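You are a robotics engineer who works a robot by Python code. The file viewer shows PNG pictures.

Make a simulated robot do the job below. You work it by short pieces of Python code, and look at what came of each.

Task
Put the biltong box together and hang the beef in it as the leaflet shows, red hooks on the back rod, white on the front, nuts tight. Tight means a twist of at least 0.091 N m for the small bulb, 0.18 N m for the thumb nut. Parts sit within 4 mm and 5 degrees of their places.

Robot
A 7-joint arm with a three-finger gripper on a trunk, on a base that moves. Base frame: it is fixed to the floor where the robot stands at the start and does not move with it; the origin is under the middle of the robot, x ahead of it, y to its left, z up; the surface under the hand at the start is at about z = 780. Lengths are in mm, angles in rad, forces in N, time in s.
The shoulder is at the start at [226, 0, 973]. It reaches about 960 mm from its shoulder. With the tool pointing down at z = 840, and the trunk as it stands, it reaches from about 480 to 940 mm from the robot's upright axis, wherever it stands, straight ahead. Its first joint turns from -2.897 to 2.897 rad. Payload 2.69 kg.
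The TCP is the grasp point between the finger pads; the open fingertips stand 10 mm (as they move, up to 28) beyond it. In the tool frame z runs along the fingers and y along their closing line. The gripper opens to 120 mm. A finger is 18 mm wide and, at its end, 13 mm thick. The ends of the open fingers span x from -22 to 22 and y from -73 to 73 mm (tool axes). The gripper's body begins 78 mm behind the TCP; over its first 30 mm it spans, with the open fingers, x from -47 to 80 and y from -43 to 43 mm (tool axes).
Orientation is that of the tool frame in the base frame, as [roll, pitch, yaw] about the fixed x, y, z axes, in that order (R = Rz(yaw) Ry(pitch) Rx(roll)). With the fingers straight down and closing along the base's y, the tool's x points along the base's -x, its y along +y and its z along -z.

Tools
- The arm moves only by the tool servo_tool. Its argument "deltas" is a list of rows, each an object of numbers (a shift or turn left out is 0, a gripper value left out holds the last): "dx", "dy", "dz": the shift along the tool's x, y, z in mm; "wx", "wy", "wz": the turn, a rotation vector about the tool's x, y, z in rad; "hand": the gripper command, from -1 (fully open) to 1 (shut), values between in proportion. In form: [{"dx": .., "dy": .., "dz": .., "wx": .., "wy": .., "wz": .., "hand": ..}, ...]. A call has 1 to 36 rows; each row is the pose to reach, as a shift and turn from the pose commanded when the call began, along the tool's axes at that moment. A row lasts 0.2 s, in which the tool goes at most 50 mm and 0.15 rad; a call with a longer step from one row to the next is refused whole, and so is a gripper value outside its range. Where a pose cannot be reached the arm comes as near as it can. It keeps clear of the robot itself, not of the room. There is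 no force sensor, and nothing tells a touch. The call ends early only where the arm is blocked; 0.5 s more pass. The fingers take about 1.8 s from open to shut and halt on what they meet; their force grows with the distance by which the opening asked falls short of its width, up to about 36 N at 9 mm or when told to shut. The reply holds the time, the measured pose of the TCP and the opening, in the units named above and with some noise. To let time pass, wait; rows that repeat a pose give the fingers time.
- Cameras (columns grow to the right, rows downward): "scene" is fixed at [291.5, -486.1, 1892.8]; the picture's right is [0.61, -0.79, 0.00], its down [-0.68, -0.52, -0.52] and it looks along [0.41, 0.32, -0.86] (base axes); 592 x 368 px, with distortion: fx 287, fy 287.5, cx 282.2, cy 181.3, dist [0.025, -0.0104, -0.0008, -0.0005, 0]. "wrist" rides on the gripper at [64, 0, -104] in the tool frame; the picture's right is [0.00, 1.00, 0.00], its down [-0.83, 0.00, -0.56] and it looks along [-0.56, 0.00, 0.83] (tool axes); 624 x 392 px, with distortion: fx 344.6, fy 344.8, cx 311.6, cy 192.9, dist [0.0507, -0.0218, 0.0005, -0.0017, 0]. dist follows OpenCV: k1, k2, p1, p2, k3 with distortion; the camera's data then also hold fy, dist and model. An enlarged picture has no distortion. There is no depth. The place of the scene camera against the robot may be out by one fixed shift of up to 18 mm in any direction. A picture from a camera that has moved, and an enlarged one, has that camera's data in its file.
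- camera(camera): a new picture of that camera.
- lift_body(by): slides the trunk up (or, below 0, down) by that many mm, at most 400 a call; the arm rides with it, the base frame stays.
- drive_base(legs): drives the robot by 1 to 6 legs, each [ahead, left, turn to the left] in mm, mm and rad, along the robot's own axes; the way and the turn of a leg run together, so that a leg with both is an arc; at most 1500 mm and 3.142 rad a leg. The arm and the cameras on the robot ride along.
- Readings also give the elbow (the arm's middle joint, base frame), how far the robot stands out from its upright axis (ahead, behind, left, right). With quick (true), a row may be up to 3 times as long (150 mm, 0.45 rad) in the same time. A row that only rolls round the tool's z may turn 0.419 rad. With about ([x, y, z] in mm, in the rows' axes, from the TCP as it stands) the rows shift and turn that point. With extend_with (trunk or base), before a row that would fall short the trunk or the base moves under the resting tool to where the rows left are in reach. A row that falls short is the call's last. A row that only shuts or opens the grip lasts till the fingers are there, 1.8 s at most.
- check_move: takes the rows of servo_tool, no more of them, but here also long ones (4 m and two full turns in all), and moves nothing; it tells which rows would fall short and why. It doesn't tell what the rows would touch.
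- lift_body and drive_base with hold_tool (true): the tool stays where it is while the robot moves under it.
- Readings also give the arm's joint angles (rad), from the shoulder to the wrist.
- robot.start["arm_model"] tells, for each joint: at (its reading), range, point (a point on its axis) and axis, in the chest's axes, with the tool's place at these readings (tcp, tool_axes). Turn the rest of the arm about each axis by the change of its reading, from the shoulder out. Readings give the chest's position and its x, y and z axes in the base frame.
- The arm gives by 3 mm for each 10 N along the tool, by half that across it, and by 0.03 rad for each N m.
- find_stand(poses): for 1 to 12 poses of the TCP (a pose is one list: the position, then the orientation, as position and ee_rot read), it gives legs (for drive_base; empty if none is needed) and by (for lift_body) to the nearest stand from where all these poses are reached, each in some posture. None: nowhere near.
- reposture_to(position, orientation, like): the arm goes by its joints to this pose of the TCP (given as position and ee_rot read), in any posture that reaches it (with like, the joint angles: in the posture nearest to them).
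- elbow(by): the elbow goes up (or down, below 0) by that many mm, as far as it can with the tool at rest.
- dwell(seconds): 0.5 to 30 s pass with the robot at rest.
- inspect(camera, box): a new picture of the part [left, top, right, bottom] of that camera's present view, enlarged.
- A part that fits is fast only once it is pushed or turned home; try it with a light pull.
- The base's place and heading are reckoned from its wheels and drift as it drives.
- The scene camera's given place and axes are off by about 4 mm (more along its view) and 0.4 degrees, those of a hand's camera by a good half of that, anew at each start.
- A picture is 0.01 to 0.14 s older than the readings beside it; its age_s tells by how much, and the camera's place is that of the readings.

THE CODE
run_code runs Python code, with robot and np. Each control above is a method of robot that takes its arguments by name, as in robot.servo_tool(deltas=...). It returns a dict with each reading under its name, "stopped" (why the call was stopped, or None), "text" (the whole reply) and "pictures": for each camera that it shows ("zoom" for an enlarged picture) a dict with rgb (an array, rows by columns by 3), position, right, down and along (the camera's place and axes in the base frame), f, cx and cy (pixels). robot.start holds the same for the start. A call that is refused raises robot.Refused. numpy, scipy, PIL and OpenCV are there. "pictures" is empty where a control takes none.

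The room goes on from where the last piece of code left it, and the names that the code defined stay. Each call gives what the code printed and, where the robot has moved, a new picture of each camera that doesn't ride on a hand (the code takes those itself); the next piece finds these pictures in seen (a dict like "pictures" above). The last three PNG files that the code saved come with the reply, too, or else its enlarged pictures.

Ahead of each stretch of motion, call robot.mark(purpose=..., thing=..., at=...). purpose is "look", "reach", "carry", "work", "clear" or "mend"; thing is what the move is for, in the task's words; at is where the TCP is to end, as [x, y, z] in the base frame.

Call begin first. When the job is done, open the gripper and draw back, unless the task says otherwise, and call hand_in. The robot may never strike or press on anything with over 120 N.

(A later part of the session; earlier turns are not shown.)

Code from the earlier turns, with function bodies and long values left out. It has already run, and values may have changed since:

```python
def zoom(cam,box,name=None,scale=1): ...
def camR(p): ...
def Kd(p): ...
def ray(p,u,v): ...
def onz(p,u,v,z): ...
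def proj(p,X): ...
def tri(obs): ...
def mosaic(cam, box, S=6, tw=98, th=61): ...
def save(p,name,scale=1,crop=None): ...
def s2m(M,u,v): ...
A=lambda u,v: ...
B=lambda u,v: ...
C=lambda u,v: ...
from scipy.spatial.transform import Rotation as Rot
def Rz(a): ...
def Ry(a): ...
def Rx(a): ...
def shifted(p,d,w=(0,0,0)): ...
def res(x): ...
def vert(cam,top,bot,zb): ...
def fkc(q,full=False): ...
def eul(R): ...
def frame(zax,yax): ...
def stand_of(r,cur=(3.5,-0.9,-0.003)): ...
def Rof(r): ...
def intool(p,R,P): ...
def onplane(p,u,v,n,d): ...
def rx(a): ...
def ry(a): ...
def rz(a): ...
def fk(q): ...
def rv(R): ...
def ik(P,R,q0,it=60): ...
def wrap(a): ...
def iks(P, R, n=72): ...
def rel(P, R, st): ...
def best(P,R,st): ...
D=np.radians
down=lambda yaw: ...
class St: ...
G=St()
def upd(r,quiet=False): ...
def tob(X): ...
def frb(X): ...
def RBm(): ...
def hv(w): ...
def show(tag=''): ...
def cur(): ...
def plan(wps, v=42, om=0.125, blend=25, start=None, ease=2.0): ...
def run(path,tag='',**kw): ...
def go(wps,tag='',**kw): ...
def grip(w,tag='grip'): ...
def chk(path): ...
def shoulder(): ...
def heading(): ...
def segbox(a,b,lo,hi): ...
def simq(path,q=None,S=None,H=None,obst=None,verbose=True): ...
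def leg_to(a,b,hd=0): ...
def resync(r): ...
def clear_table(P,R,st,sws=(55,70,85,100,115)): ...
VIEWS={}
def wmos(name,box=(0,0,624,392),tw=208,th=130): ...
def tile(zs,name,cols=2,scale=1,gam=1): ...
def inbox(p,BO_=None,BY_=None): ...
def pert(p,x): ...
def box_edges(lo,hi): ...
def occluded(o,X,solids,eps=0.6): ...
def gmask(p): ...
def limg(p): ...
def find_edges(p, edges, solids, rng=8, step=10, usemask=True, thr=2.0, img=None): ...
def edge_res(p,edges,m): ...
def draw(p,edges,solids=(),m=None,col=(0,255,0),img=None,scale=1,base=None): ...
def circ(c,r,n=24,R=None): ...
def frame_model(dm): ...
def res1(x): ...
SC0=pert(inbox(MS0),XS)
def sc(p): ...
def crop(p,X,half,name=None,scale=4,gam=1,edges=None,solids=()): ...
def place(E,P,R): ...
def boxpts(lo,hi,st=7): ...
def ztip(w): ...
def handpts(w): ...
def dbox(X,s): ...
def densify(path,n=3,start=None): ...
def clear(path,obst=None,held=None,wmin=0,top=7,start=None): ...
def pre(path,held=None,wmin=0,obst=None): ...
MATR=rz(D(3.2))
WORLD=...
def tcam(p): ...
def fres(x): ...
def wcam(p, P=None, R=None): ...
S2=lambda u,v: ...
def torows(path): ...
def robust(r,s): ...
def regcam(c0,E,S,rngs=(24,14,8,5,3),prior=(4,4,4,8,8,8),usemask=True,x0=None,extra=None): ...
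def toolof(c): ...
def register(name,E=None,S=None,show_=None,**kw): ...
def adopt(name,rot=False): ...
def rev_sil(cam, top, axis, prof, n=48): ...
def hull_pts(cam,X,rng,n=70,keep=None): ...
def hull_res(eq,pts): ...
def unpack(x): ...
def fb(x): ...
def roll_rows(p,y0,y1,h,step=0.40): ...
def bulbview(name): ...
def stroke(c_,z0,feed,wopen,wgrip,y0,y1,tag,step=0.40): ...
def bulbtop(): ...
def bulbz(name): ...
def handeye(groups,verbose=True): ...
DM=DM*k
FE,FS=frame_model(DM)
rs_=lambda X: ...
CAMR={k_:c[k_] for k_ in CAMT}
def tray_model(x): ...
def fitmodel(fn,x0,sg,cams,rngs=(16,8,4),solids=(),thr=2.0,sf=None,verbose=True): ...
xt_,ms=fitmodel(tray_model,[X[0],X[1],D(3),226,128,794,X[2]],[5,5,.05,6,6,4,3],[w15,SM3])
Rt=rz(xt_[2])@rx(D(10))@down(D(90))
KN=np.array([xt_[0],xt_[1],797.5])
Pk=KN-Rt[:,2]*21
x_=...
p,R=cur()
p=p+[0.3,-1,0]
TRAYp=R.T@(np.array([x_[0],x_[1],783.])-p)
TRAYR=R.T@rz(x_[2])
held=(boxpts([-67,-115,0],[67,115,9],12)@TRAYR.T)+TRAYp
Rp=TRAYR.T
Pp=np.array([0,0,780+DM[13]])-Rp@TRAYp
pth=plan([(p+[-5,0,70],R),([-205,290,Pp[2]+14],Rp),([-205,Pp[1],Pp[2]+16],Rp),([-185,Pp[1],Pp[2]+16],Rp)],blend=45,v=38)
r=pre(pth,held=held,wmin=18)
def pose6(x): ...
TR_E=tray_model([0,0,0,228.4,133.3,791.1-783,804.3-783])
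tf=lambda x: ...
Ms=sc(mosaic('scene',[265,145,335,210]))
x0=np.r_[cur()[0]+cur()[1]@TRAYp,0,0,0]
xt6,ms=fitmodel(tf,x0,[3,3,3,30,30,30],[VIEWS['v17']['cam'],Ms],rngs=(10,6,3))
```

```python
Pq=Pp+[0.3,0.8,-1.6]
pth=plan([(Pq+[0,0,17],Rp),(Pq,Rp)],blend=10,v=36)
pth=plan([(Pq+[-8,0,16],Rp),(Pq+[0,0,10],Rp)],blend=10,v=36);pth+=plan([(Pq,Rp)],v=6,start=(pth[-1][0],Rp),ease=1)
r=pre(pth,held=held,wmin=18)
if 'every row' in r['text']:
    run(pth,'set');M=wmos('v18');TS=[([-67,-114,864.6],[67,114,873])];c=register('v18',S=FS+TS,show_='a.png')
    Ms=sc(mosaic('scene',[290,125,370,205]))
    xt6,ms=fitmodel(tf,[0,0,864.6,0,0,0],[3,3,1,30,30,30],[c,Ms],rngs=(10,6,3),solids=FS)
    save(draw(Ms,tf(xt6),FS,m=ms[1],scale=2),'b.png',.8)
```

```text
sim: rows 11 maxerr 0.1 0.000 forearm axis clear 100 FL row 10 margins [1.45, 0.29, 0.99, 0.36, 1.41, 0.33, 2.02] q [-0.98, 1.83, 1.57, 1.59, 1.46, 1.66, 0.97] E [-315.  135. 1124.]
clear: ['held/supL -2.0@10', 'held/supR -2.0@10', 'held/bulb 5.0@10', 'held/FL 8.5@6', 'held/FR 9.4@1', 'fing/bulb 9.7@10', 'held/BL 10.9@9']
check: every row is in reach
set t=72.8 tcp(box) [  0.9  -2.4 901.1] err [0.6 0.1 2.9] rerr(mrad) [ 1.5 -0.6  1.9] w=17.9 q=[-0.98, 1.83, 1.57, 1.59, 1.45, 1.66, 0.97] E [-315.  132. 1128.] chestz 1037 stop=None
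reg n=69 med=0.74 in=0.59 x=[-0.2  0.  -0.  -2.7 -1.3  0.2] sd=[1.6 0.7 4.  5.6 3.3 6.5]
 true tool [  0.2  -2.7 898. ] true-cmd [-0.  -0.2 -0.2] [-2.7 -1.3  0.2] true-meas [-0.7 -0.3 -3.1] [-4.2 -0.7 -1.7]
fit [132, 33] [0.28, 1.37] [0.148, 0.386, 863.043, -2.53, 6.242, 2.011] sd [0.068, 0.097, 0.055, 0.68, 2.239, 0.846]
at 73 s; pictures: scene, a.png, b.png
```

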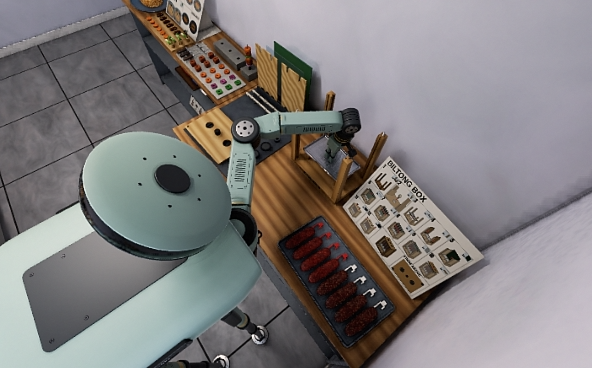

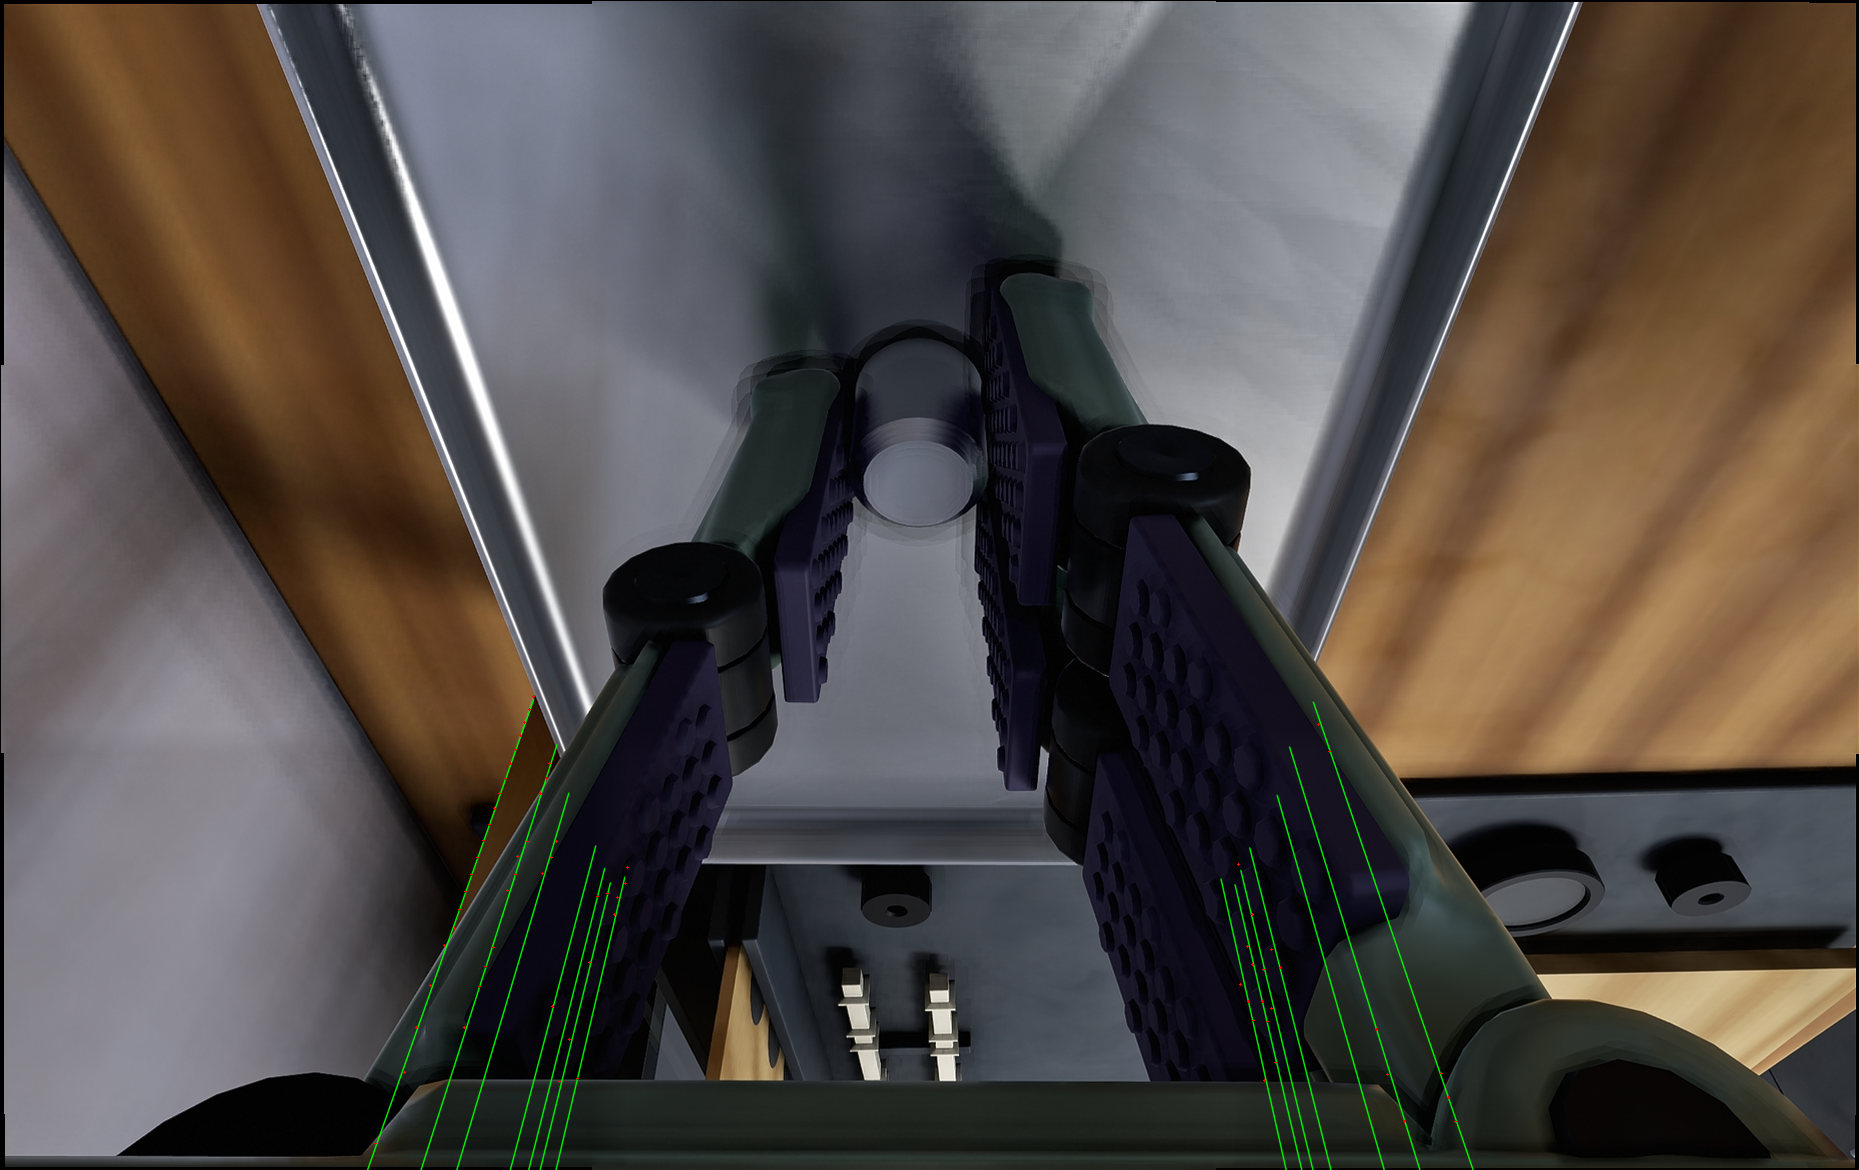

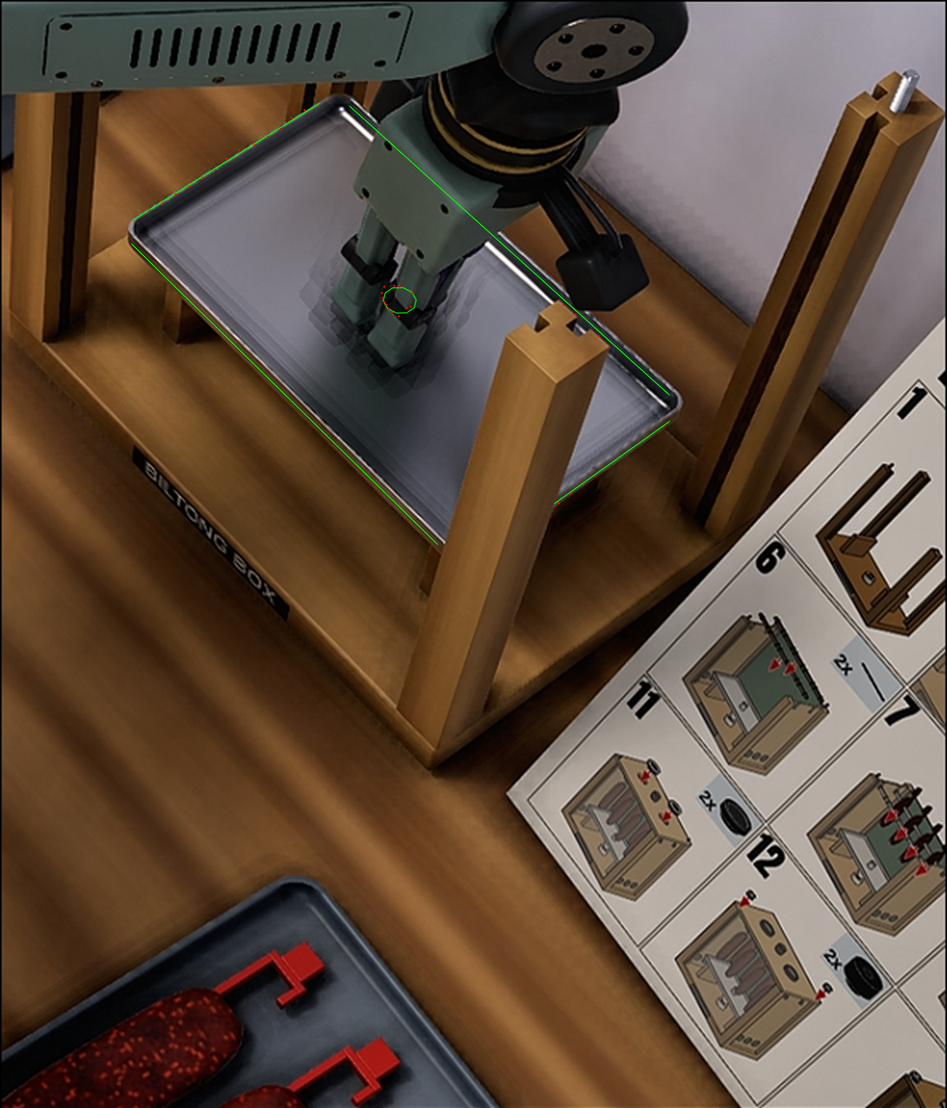

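```python
WORLD['tray']=([-67,-115,864.6],[67,115,874]);WORLD['knob']=([-9,-9,865],[9,9,886])
# panel local frame: origin top centre; x=normal, y=along width, z=up
def side_edges(Wp,Hp,T,n=38,nw=10,nd=27,ch=3):
    w=Wp/2;ol=[(-w,-Hp),(-w,0)]
    for s in(-1,1): c=s*n;ol+=[(c-nw/2-ch,0),(c-nw/2,-ch),(c-nw/2,-nd),(c+nw/2,-nd),(c+nw/2,-ch),(c+nw/2+ch,0)]
    ol+=[(w,0),(w,-Hp)];E=[]
    for xx in(-T/2,T/2): E+=[([xx,*ol[i]],[xx,*ol[(i+1)%len(ol)]]) for i in range(len(ol))]
    E+=[([-T/2,*q],[T/2,*q]) for q in ol]
    S=[([-T/2,-w,-Hp],[T/2,w,-nd]),([-T/2,-w,-nd-2],[T/2,-n-nw/2-ch,0]),([-T/2,-n+nw/2+ch,-nd-2],[T/2,n-nw/2-ch,0]),([-T/2,n+nw/2+ch,-nd-2],[T/2,w,0])]
    return E,S
def flat_edges(Wp,Hp,T):
    lo=[-T/2,-Wp/2,-Hp];hi=[T/2,Wp/2,0];return box_edges(lo,hi),[(lo,hi)]
def placeS(S,P,R): return [(s[0],s[1],R,P) for s in S]
RACK=[([-12,-200,780],[110,200,823],rz(D(3.3)),np.array([52,440,0.]))]
sm=lambda x:place(side_edges(*x[6:])[0],*pose6(x));smS=lambda x:placeS(side_edges(*x[6:])[1],*pose6(x))
wv=[wcam(VIEWS[k_]) for k_ in('v2','v15')]+[VIEWS['v17']['cam']]
SC0['mask']=False
x0=[62,345,1067,0,0,57,159,281,6,38,10,27,3]
xs2,ms=fitmodel(sm,x0,[5,5,3,3,15,10,3,.3,1,3,2,3,1],[SC0],rngs=(8,5,3),solids=FS+RACK,sf=smS)
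c1=crop(SC0,[60,400,950],(260,300),'a.png',2.5,.8,sm(xs2),FS+RACK+smS(xs2))
save(draw(wv[2],sm(xs2),FS+RACK+smS(xs2)),'b.png',2,(0,750,500,1170))
```

```text
fit [161] [0.32] [63.407, 345.119, 1068.17, 0.801, 18.249, 58.607, 160.629, 281.0, 0.777, 39.738, 13.723, 32.272, 2.894] sd [1.944, 2.326, 2.35, 2.848, 3.495, 4.91, 0.976, 0.3, 0.337, 0.316, 0.797, 0.66, 0.539]
at 73 s; pictures: a.png, b.png
```

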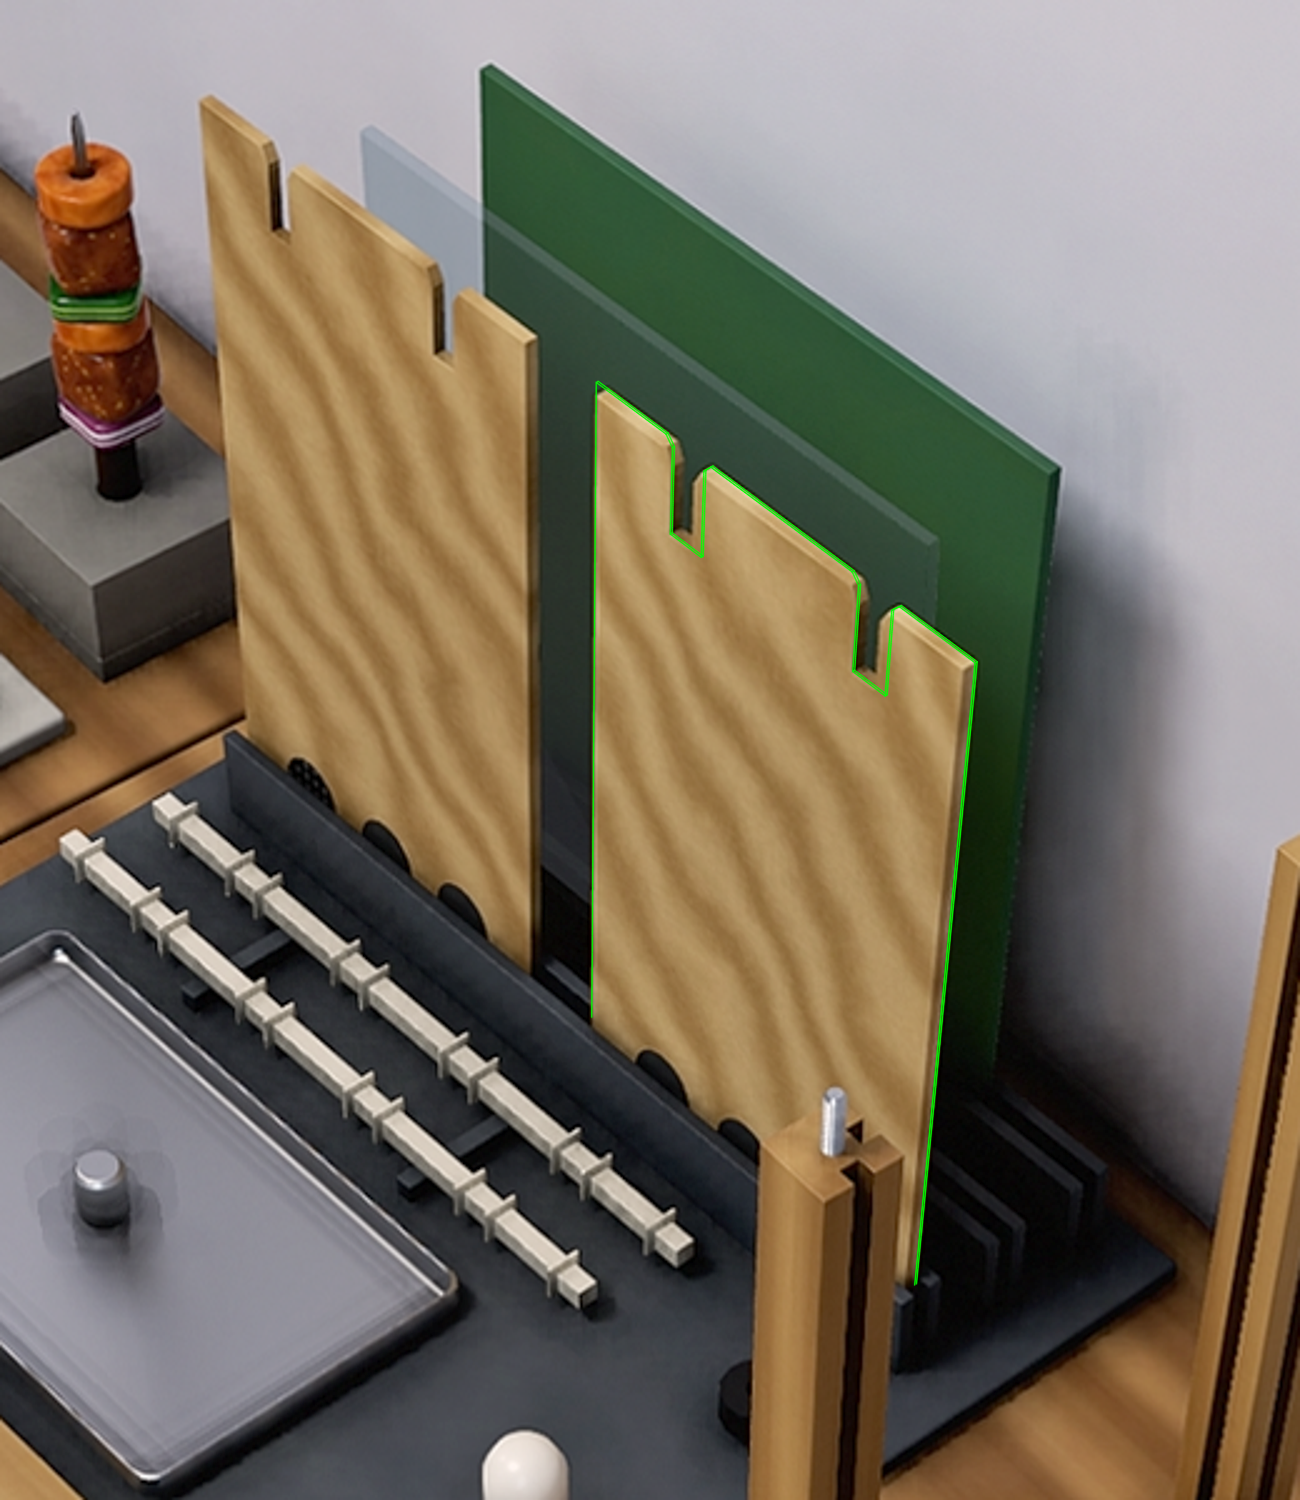

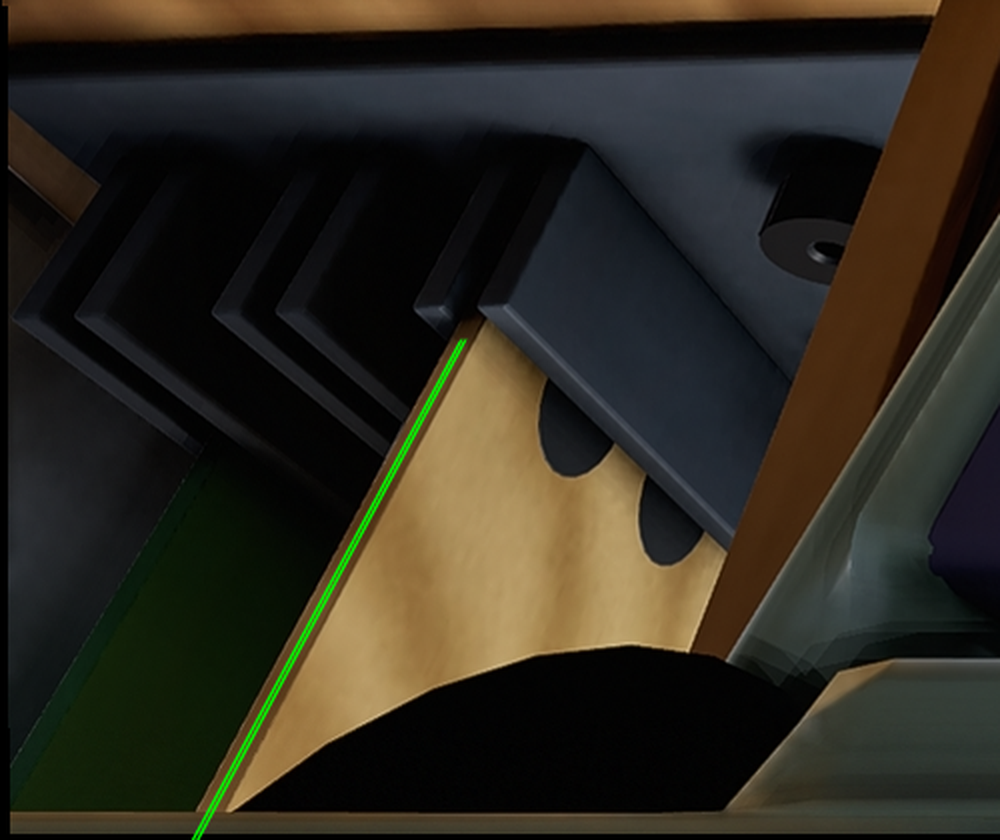

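```python
def ori(yaw,az,lean):
    # hand down at yaw, wrist leaned by 'lean' toward azimuth az (degrees, box frame)
    ax=np.array([-np.sin(D(az)),np.cos(D(az)),0]);return Rot.from_rotvec(ax*D(lean)).as_matrix()@down(D(yaw))
x0=[62,345,1066,0,0,57,160,281,5,40,10,30,3]
xs2,ms=fitmodel(sm,x0,[5,5,3,3,15,10,3,.3,.02,3,1,3,1],[SC0,wv[2],wv[0]],rngs=(5,3),solids=FS+RACK,sf=smS)
x0=[51.5,532,1066,0,0,57,*xs2[6:]];x0[:3]=xs2[:3]+rz(.057)@[0,188,0]
xs1,ms=fitmodel(sm,x0,[5,5,1,3,15,10,.1,.3,.02,.1,.1,.1,.1],[SC0,wv[1]],rngs=(8,5,3),solids=FS+RACK,sf=smS)
TH=36
Pn,Rn=pose6(xs2);Rg=Rn@ori(270,-90,90-TH);Pg=Pn+Rn@[0,15,3]
WORLD['side2']=([-2.5,-80,-281],[2.5,80,0],Rn,Pn);P1,R1=pose6(xs1);WORLD['side1']=([-2.5,-80,-281],[2.5,80,0],R1,P1)
for nm,a_ in (('window',92),('back',133)): WORLD[nm]=([-2.5,-130,783],[2.5,130,1066],MATR,np.array([a_,441,0.]))
p,R=cur()
Plook=Pg-Rg[:,2]*35+[0,0,35]
pth=plan([(p+[0,0,90],R,36),([-10,10,1120],ori(150,-150,25),32),([20,150,1165],ori(215,-125,42),30),(Plook,Rg,28)],blend=60,om=0.14)
pth=[(p,R,hv(28))]+[(a,b,min(h,hv(28))) for a,b,h in pth]
r=pre(pth,wmin=28);print(Pg,Plook)
```

```text
fit [156, 36, 11] [0.5, 0.37, 0.9] [62.061, 343.806, 1067.005, -1.345, 11.184, 56.176, 157.857, 281.0, 4.998, 39.732, 9.434, 27.825, 3.048] sd [0.808, 0.95, 0.981, 2.638, 2.766, 4.293, 0.852, 0.3, 0.02, 0.293, 0.609, 0.673, 0.432]
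fit [158, 5] [0.32, 0.42] [51.798, 532.309, 1066.73, -0.713, 15.525, 47.36, 157.84, 281.0, 4.997, 39.74, 9.431, 27.817, 3.056] sd [0.794, 1.172, 0.946, 2.658, 2.489, 2.234, 0.1, 0.3, 0.02, 0.096, 0.099, 0.099, 0.098]
sim: rows 29 maxerr 0.0 0.000 forearm axis clear 100 FL row 0 margins [1.61, 0.0, 0.75, 0.52, 0.78, 0.25, 1.67] q [-0.71, 1.99, 1.82, 0.56, 2.08, 1.63, -1.32] E [-263.   56. 1169.]
clear: ['fing/tray -4.6@0', 'fing/knob 4.7@0', 'fing/bulb 9.8@0', 'fing/window 25.7@28', 'fing/side2 26.7@28', 'knuck/knob 28.9@0', 'knuck/tray 37.0@0']
check: every row is in reach
[  61.3  358.8 1070. ] [  63.1  330.6 1125.6]
at 73 s; pictures: scene
```

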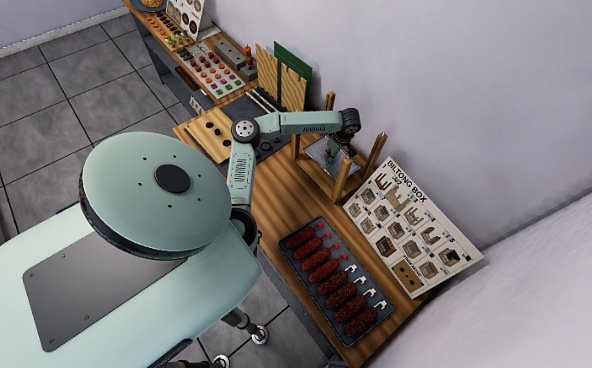

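```python
robot.mark(purpose='reach',thing='side panel',at=[float(v) for v in frb(Pg)])
run(pth,'above side2');M=wmos('v19');save(M,'a.png')
Ms=sc(mosaic('scene',[290,125,370,205]));Ms['mask']=False
xt6,ms=fitmodel(tf,[0,0,864.6,0,0,0],[3,3,.3,3,3,30],[Ms],rngs=(6,3),solids=FS)
save(draw(Ms,tf(xt6),FS,m=ms[0],scale=2),'b.png',.8)
```

```text
above side2 t=79.2 tcp(box) [  62.9  330.7 1127.2] err [-0.1  0.2  1.6] rerr(mrad) [-4.3 -0.5  7.4] w=29.3 q=[-0.7, 1.95, 1.67, 0.53, 2.23, 1.67, -1.29] E [-259.   54. 1159.] chestz 1036 stop=None
fit [90] [0.58] [0.194, -0.171, 864.568, -1.366, 0.251, -8.81] sd [0.274, 0.358, 0.298, 2.805, 2.691, 4.427]
at 79 s; pictures: scene, a.png, b.png
```

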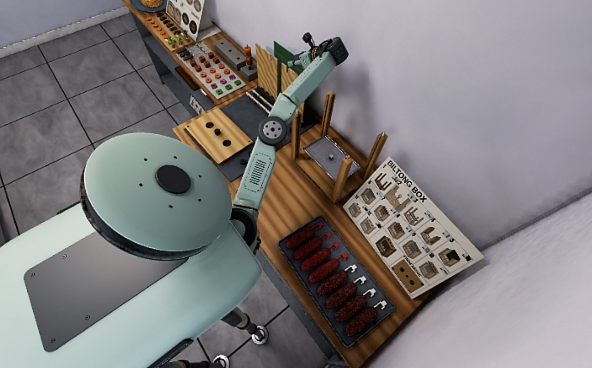

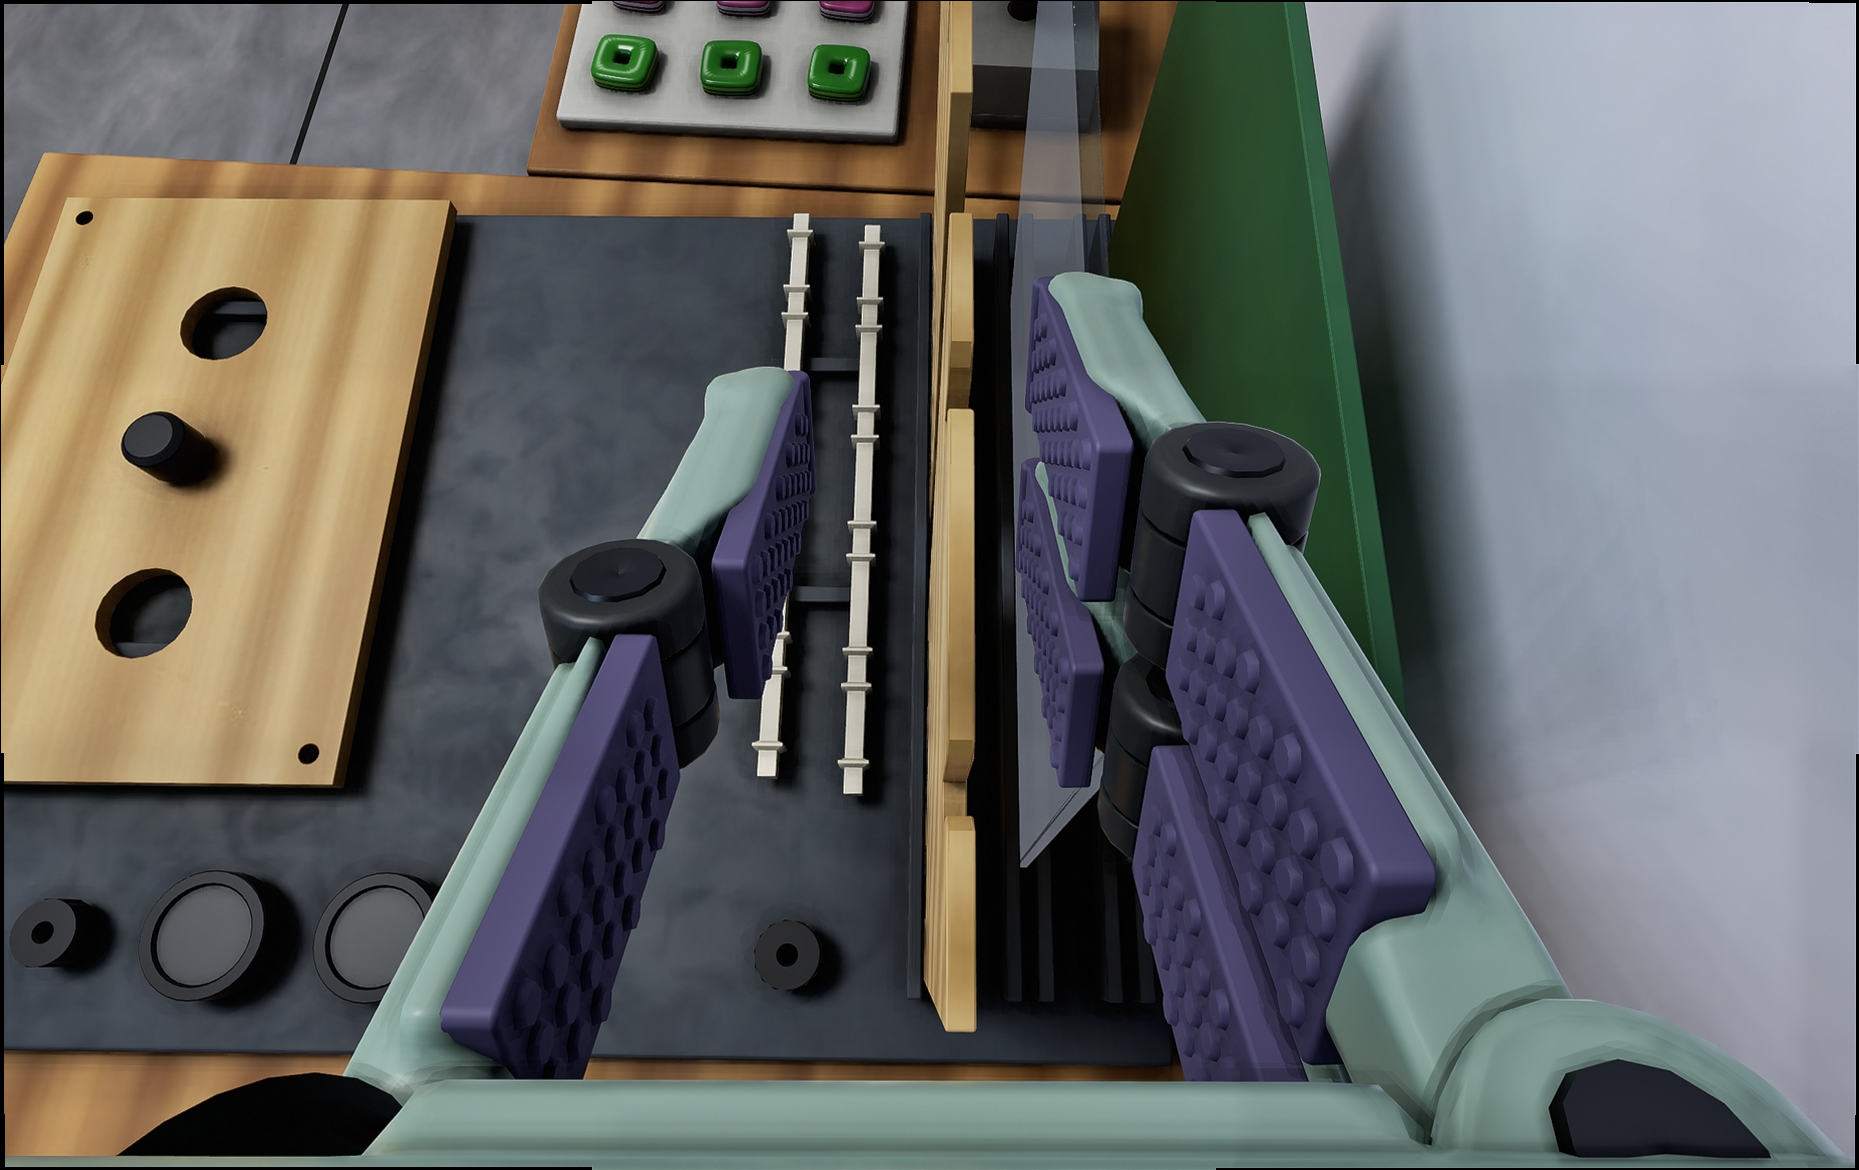

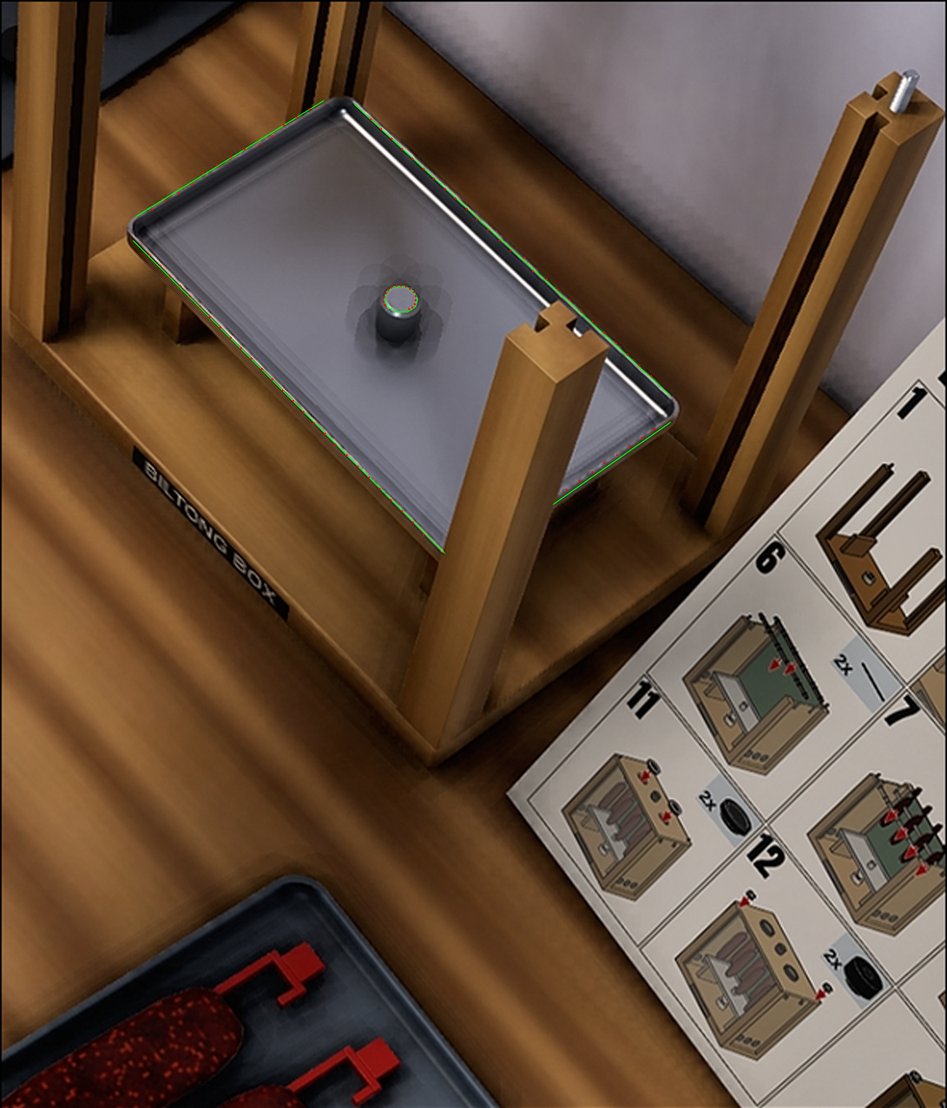

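```python
def meas_pose(V=None):
    # fused tool pose (box frame) from tcp reading and camera reading
    P1_,R1_=tob(V['P']),RBm().T@V['R'];c=inbox(V);R2_=Rot.from_matrix(camR(c).T@camR(CAMR)).as_matrix()
    Rm=Rot.from_matrix([R1_,R2_]).mean().as_matrix();P2_=c['position']-Rm@CAMR['position'];return (P1_+P2_)/2,Rm
def mcam(name): return wcam(VIEWS[name],*meas_pose(VIEWS[name]))
w19=mcam('v19');print(meas_pose(VIEWS['v19'])[0]-cur()[0],rv(meas_pose(VIEWS['v19'])[1]@cur()[1].T)*1000)
SM4=sc(mosaic('scene',[245,30,330,135]));SM4['mask']=False
for k_,(s_,w_) in {'side2 TR':(A(1146,464),(960,1031)),'side2 TL':(A(925,301),(961,213)),'side1 TR':(A(884,268),(961,93))}.items():
    print(k_,tri([(SC0,*s_),(w19,*w_)]))
crop(SM4,[70,430,980],(260,260),'a.png',2.5,.8,sm(xs2),smS(xs2))
save(draw(w19,sm(xs2)+sm(xs1),smS(xs2)),'b.png',1.3,(700,0,1450,1100))
```

```text
[ 0.2 -0.3  1.6] [-4.8 -1.6  5.6]
side2 TR (array([  73.5,  273. , 1058.5]), [0.39468346477289484, 0.39468346477298344])
side2 TL (array([  64.8,  431.3, 1058.1]), [0.6726593523519077, 0.6726593523518628])
side1 TR (array([  63. ,  462.1, 1059.8]), [0.5723650517521852, 0.5723650517521379])
at 79 s; pictures: a.png, b.png
```

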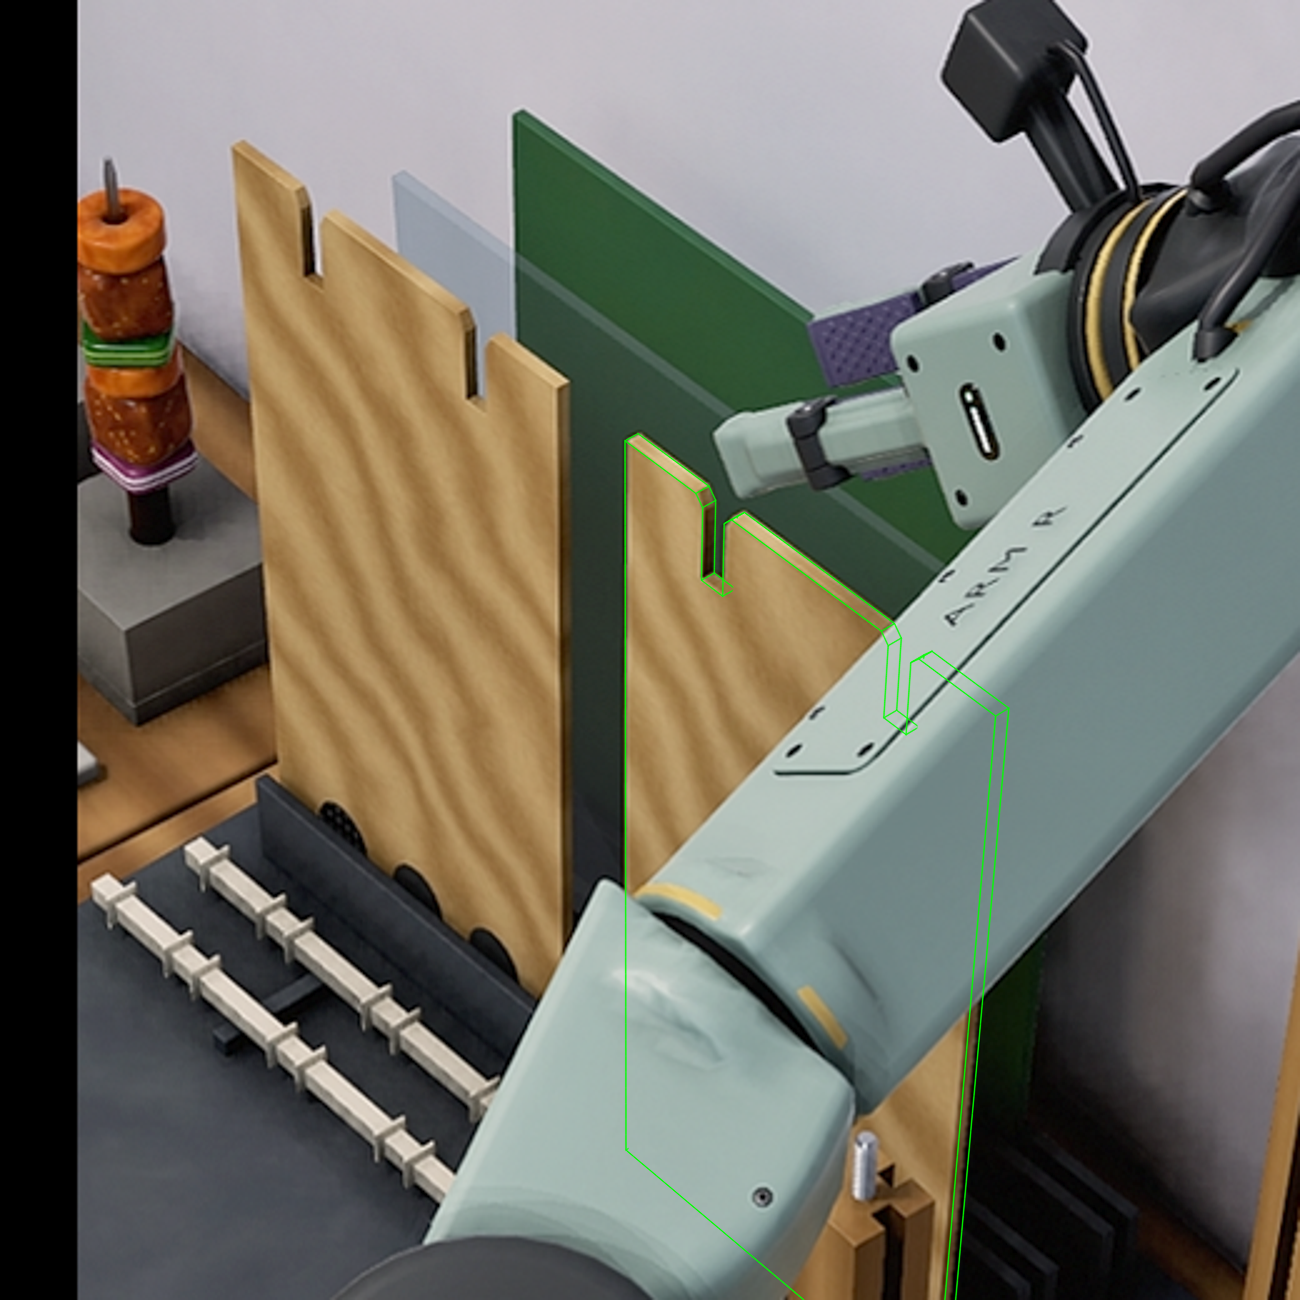

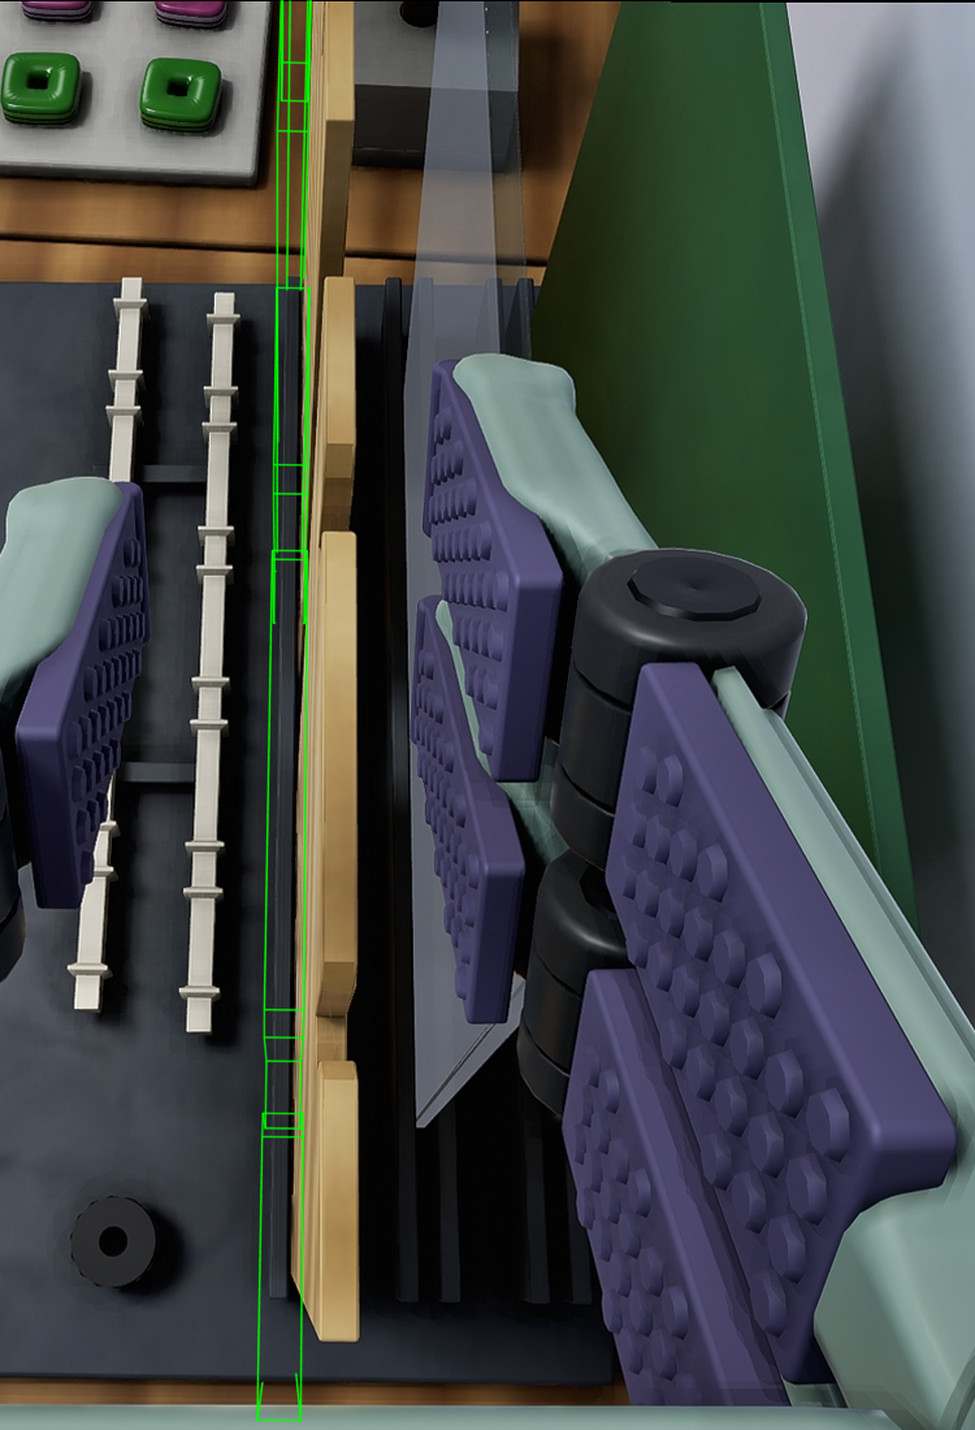

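```python
w19['mask']=True
x0=[69.2,352.2,1058.4,0,25,56,158.5,276,5,40,9.4,27.8,3]
xs2,ms=fitmodel(sm,x0,[5,5,3,3,15,10,3,.3,.5,3,1,3,1],[SC0,w19,wv[2],wv[0]],rngs=(5,3,2),solids=FS+RACK,sf=smS)
x0=[*(xs2[:3]+rz(.057)@[0,189,0]),0,25,56,*xs2[6:]]
xs1,ms=fitmodel(sm,x0,[5,5,1,3,15,10,.1,.3,.02,.1,.1,.1,.1],[SC0,w19,wv[1]],rngs=(6,4,3),solids=FS+RACK+smS(xs2),sf=smS)
fm=lambda x:place(flat_edges(*x[6:])[0],*pose6(x));fmS=lambda x:placeS(flat_edges(*x[6:])[1],*pose6(x))
SS=FS+RACK+smS(xs2)+smS(xs1)
xb,ms=fitmodel(fm,[140,455,1058.4,0,25,56,258,276,5],[5,5,2,3,15,10,3,.3,.2],[SC0,w19,wv[2]],rngs=(12,6,3),solids=SS,sf=fmS)
xw,ms=fitmodel(fm,[92,453,1058.4,0,25,56,*xb[6:]],[5,5,1,3,15,10,1,.3,.2],[SC0,w19],rngs=(12,6,3),solids=SS,sf=fmS,thr=1.2)
EE=sm(xs2)+sm(xs1)+fm(xb)+fm(xw)
save(draw(w19,EE,SS),'b.png',1.3,(700,0,1450,1100))
crop(SC0,[80,430,980],(260,260),'a.png',2.5,.8,EE,SS)
```

```text
fit [159, 206, 36, 4] [0.26, 0.26, 0.37, 0.73] [68.906, 352.085, 1058.566, -2.3, 17.431, 54.886, 158.144, 276.0, 4.931, 40.017, 9.309, 27.965, 3.323] sd [0.028, 0.133, 0.24, 1.126, 0.716, 0.513, 0.299, 0.3, 0.051, 0.131, 0.202, 0.581, 0.191]
fit [151, 103, 19] [0.36, 0.27, 0.35] [58.526, 542.39, 1058.361, 3.115, 17.708, 55.811, 158.178, 276.0, 4.929, 40.016, 9.304, 27.956, 3.328] sd [0.112, 0.283, 0.274, 1.627, 0.968, 1.038, 0.098, 0.3, 0.02, 0.096, 0.099, 0.099, 0.098]
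fit [93, 31, 24] [0.21, 0.19, 0.74] [140.039, 451.522, 1058.159, -0.453, 16.268, 58.513, 257.38, 276.0, 4.904] sd [0.657, 0.863, 0.727, 2.625, 2.586, 3.567, 1.066, 0.3, 0.167]
fit [64, 65] [0.23, 0.28] [91.64, 448.939, 1058.717, -0.151, 28.806, 53.891, 256.935, 276.0, 4.974] sd [0.087, 0.534, 0.29, 2.386, 2.112, 2.199, 0.769, 0.3, 0.101]
at 79 s; pictures: b.png, a.png
```

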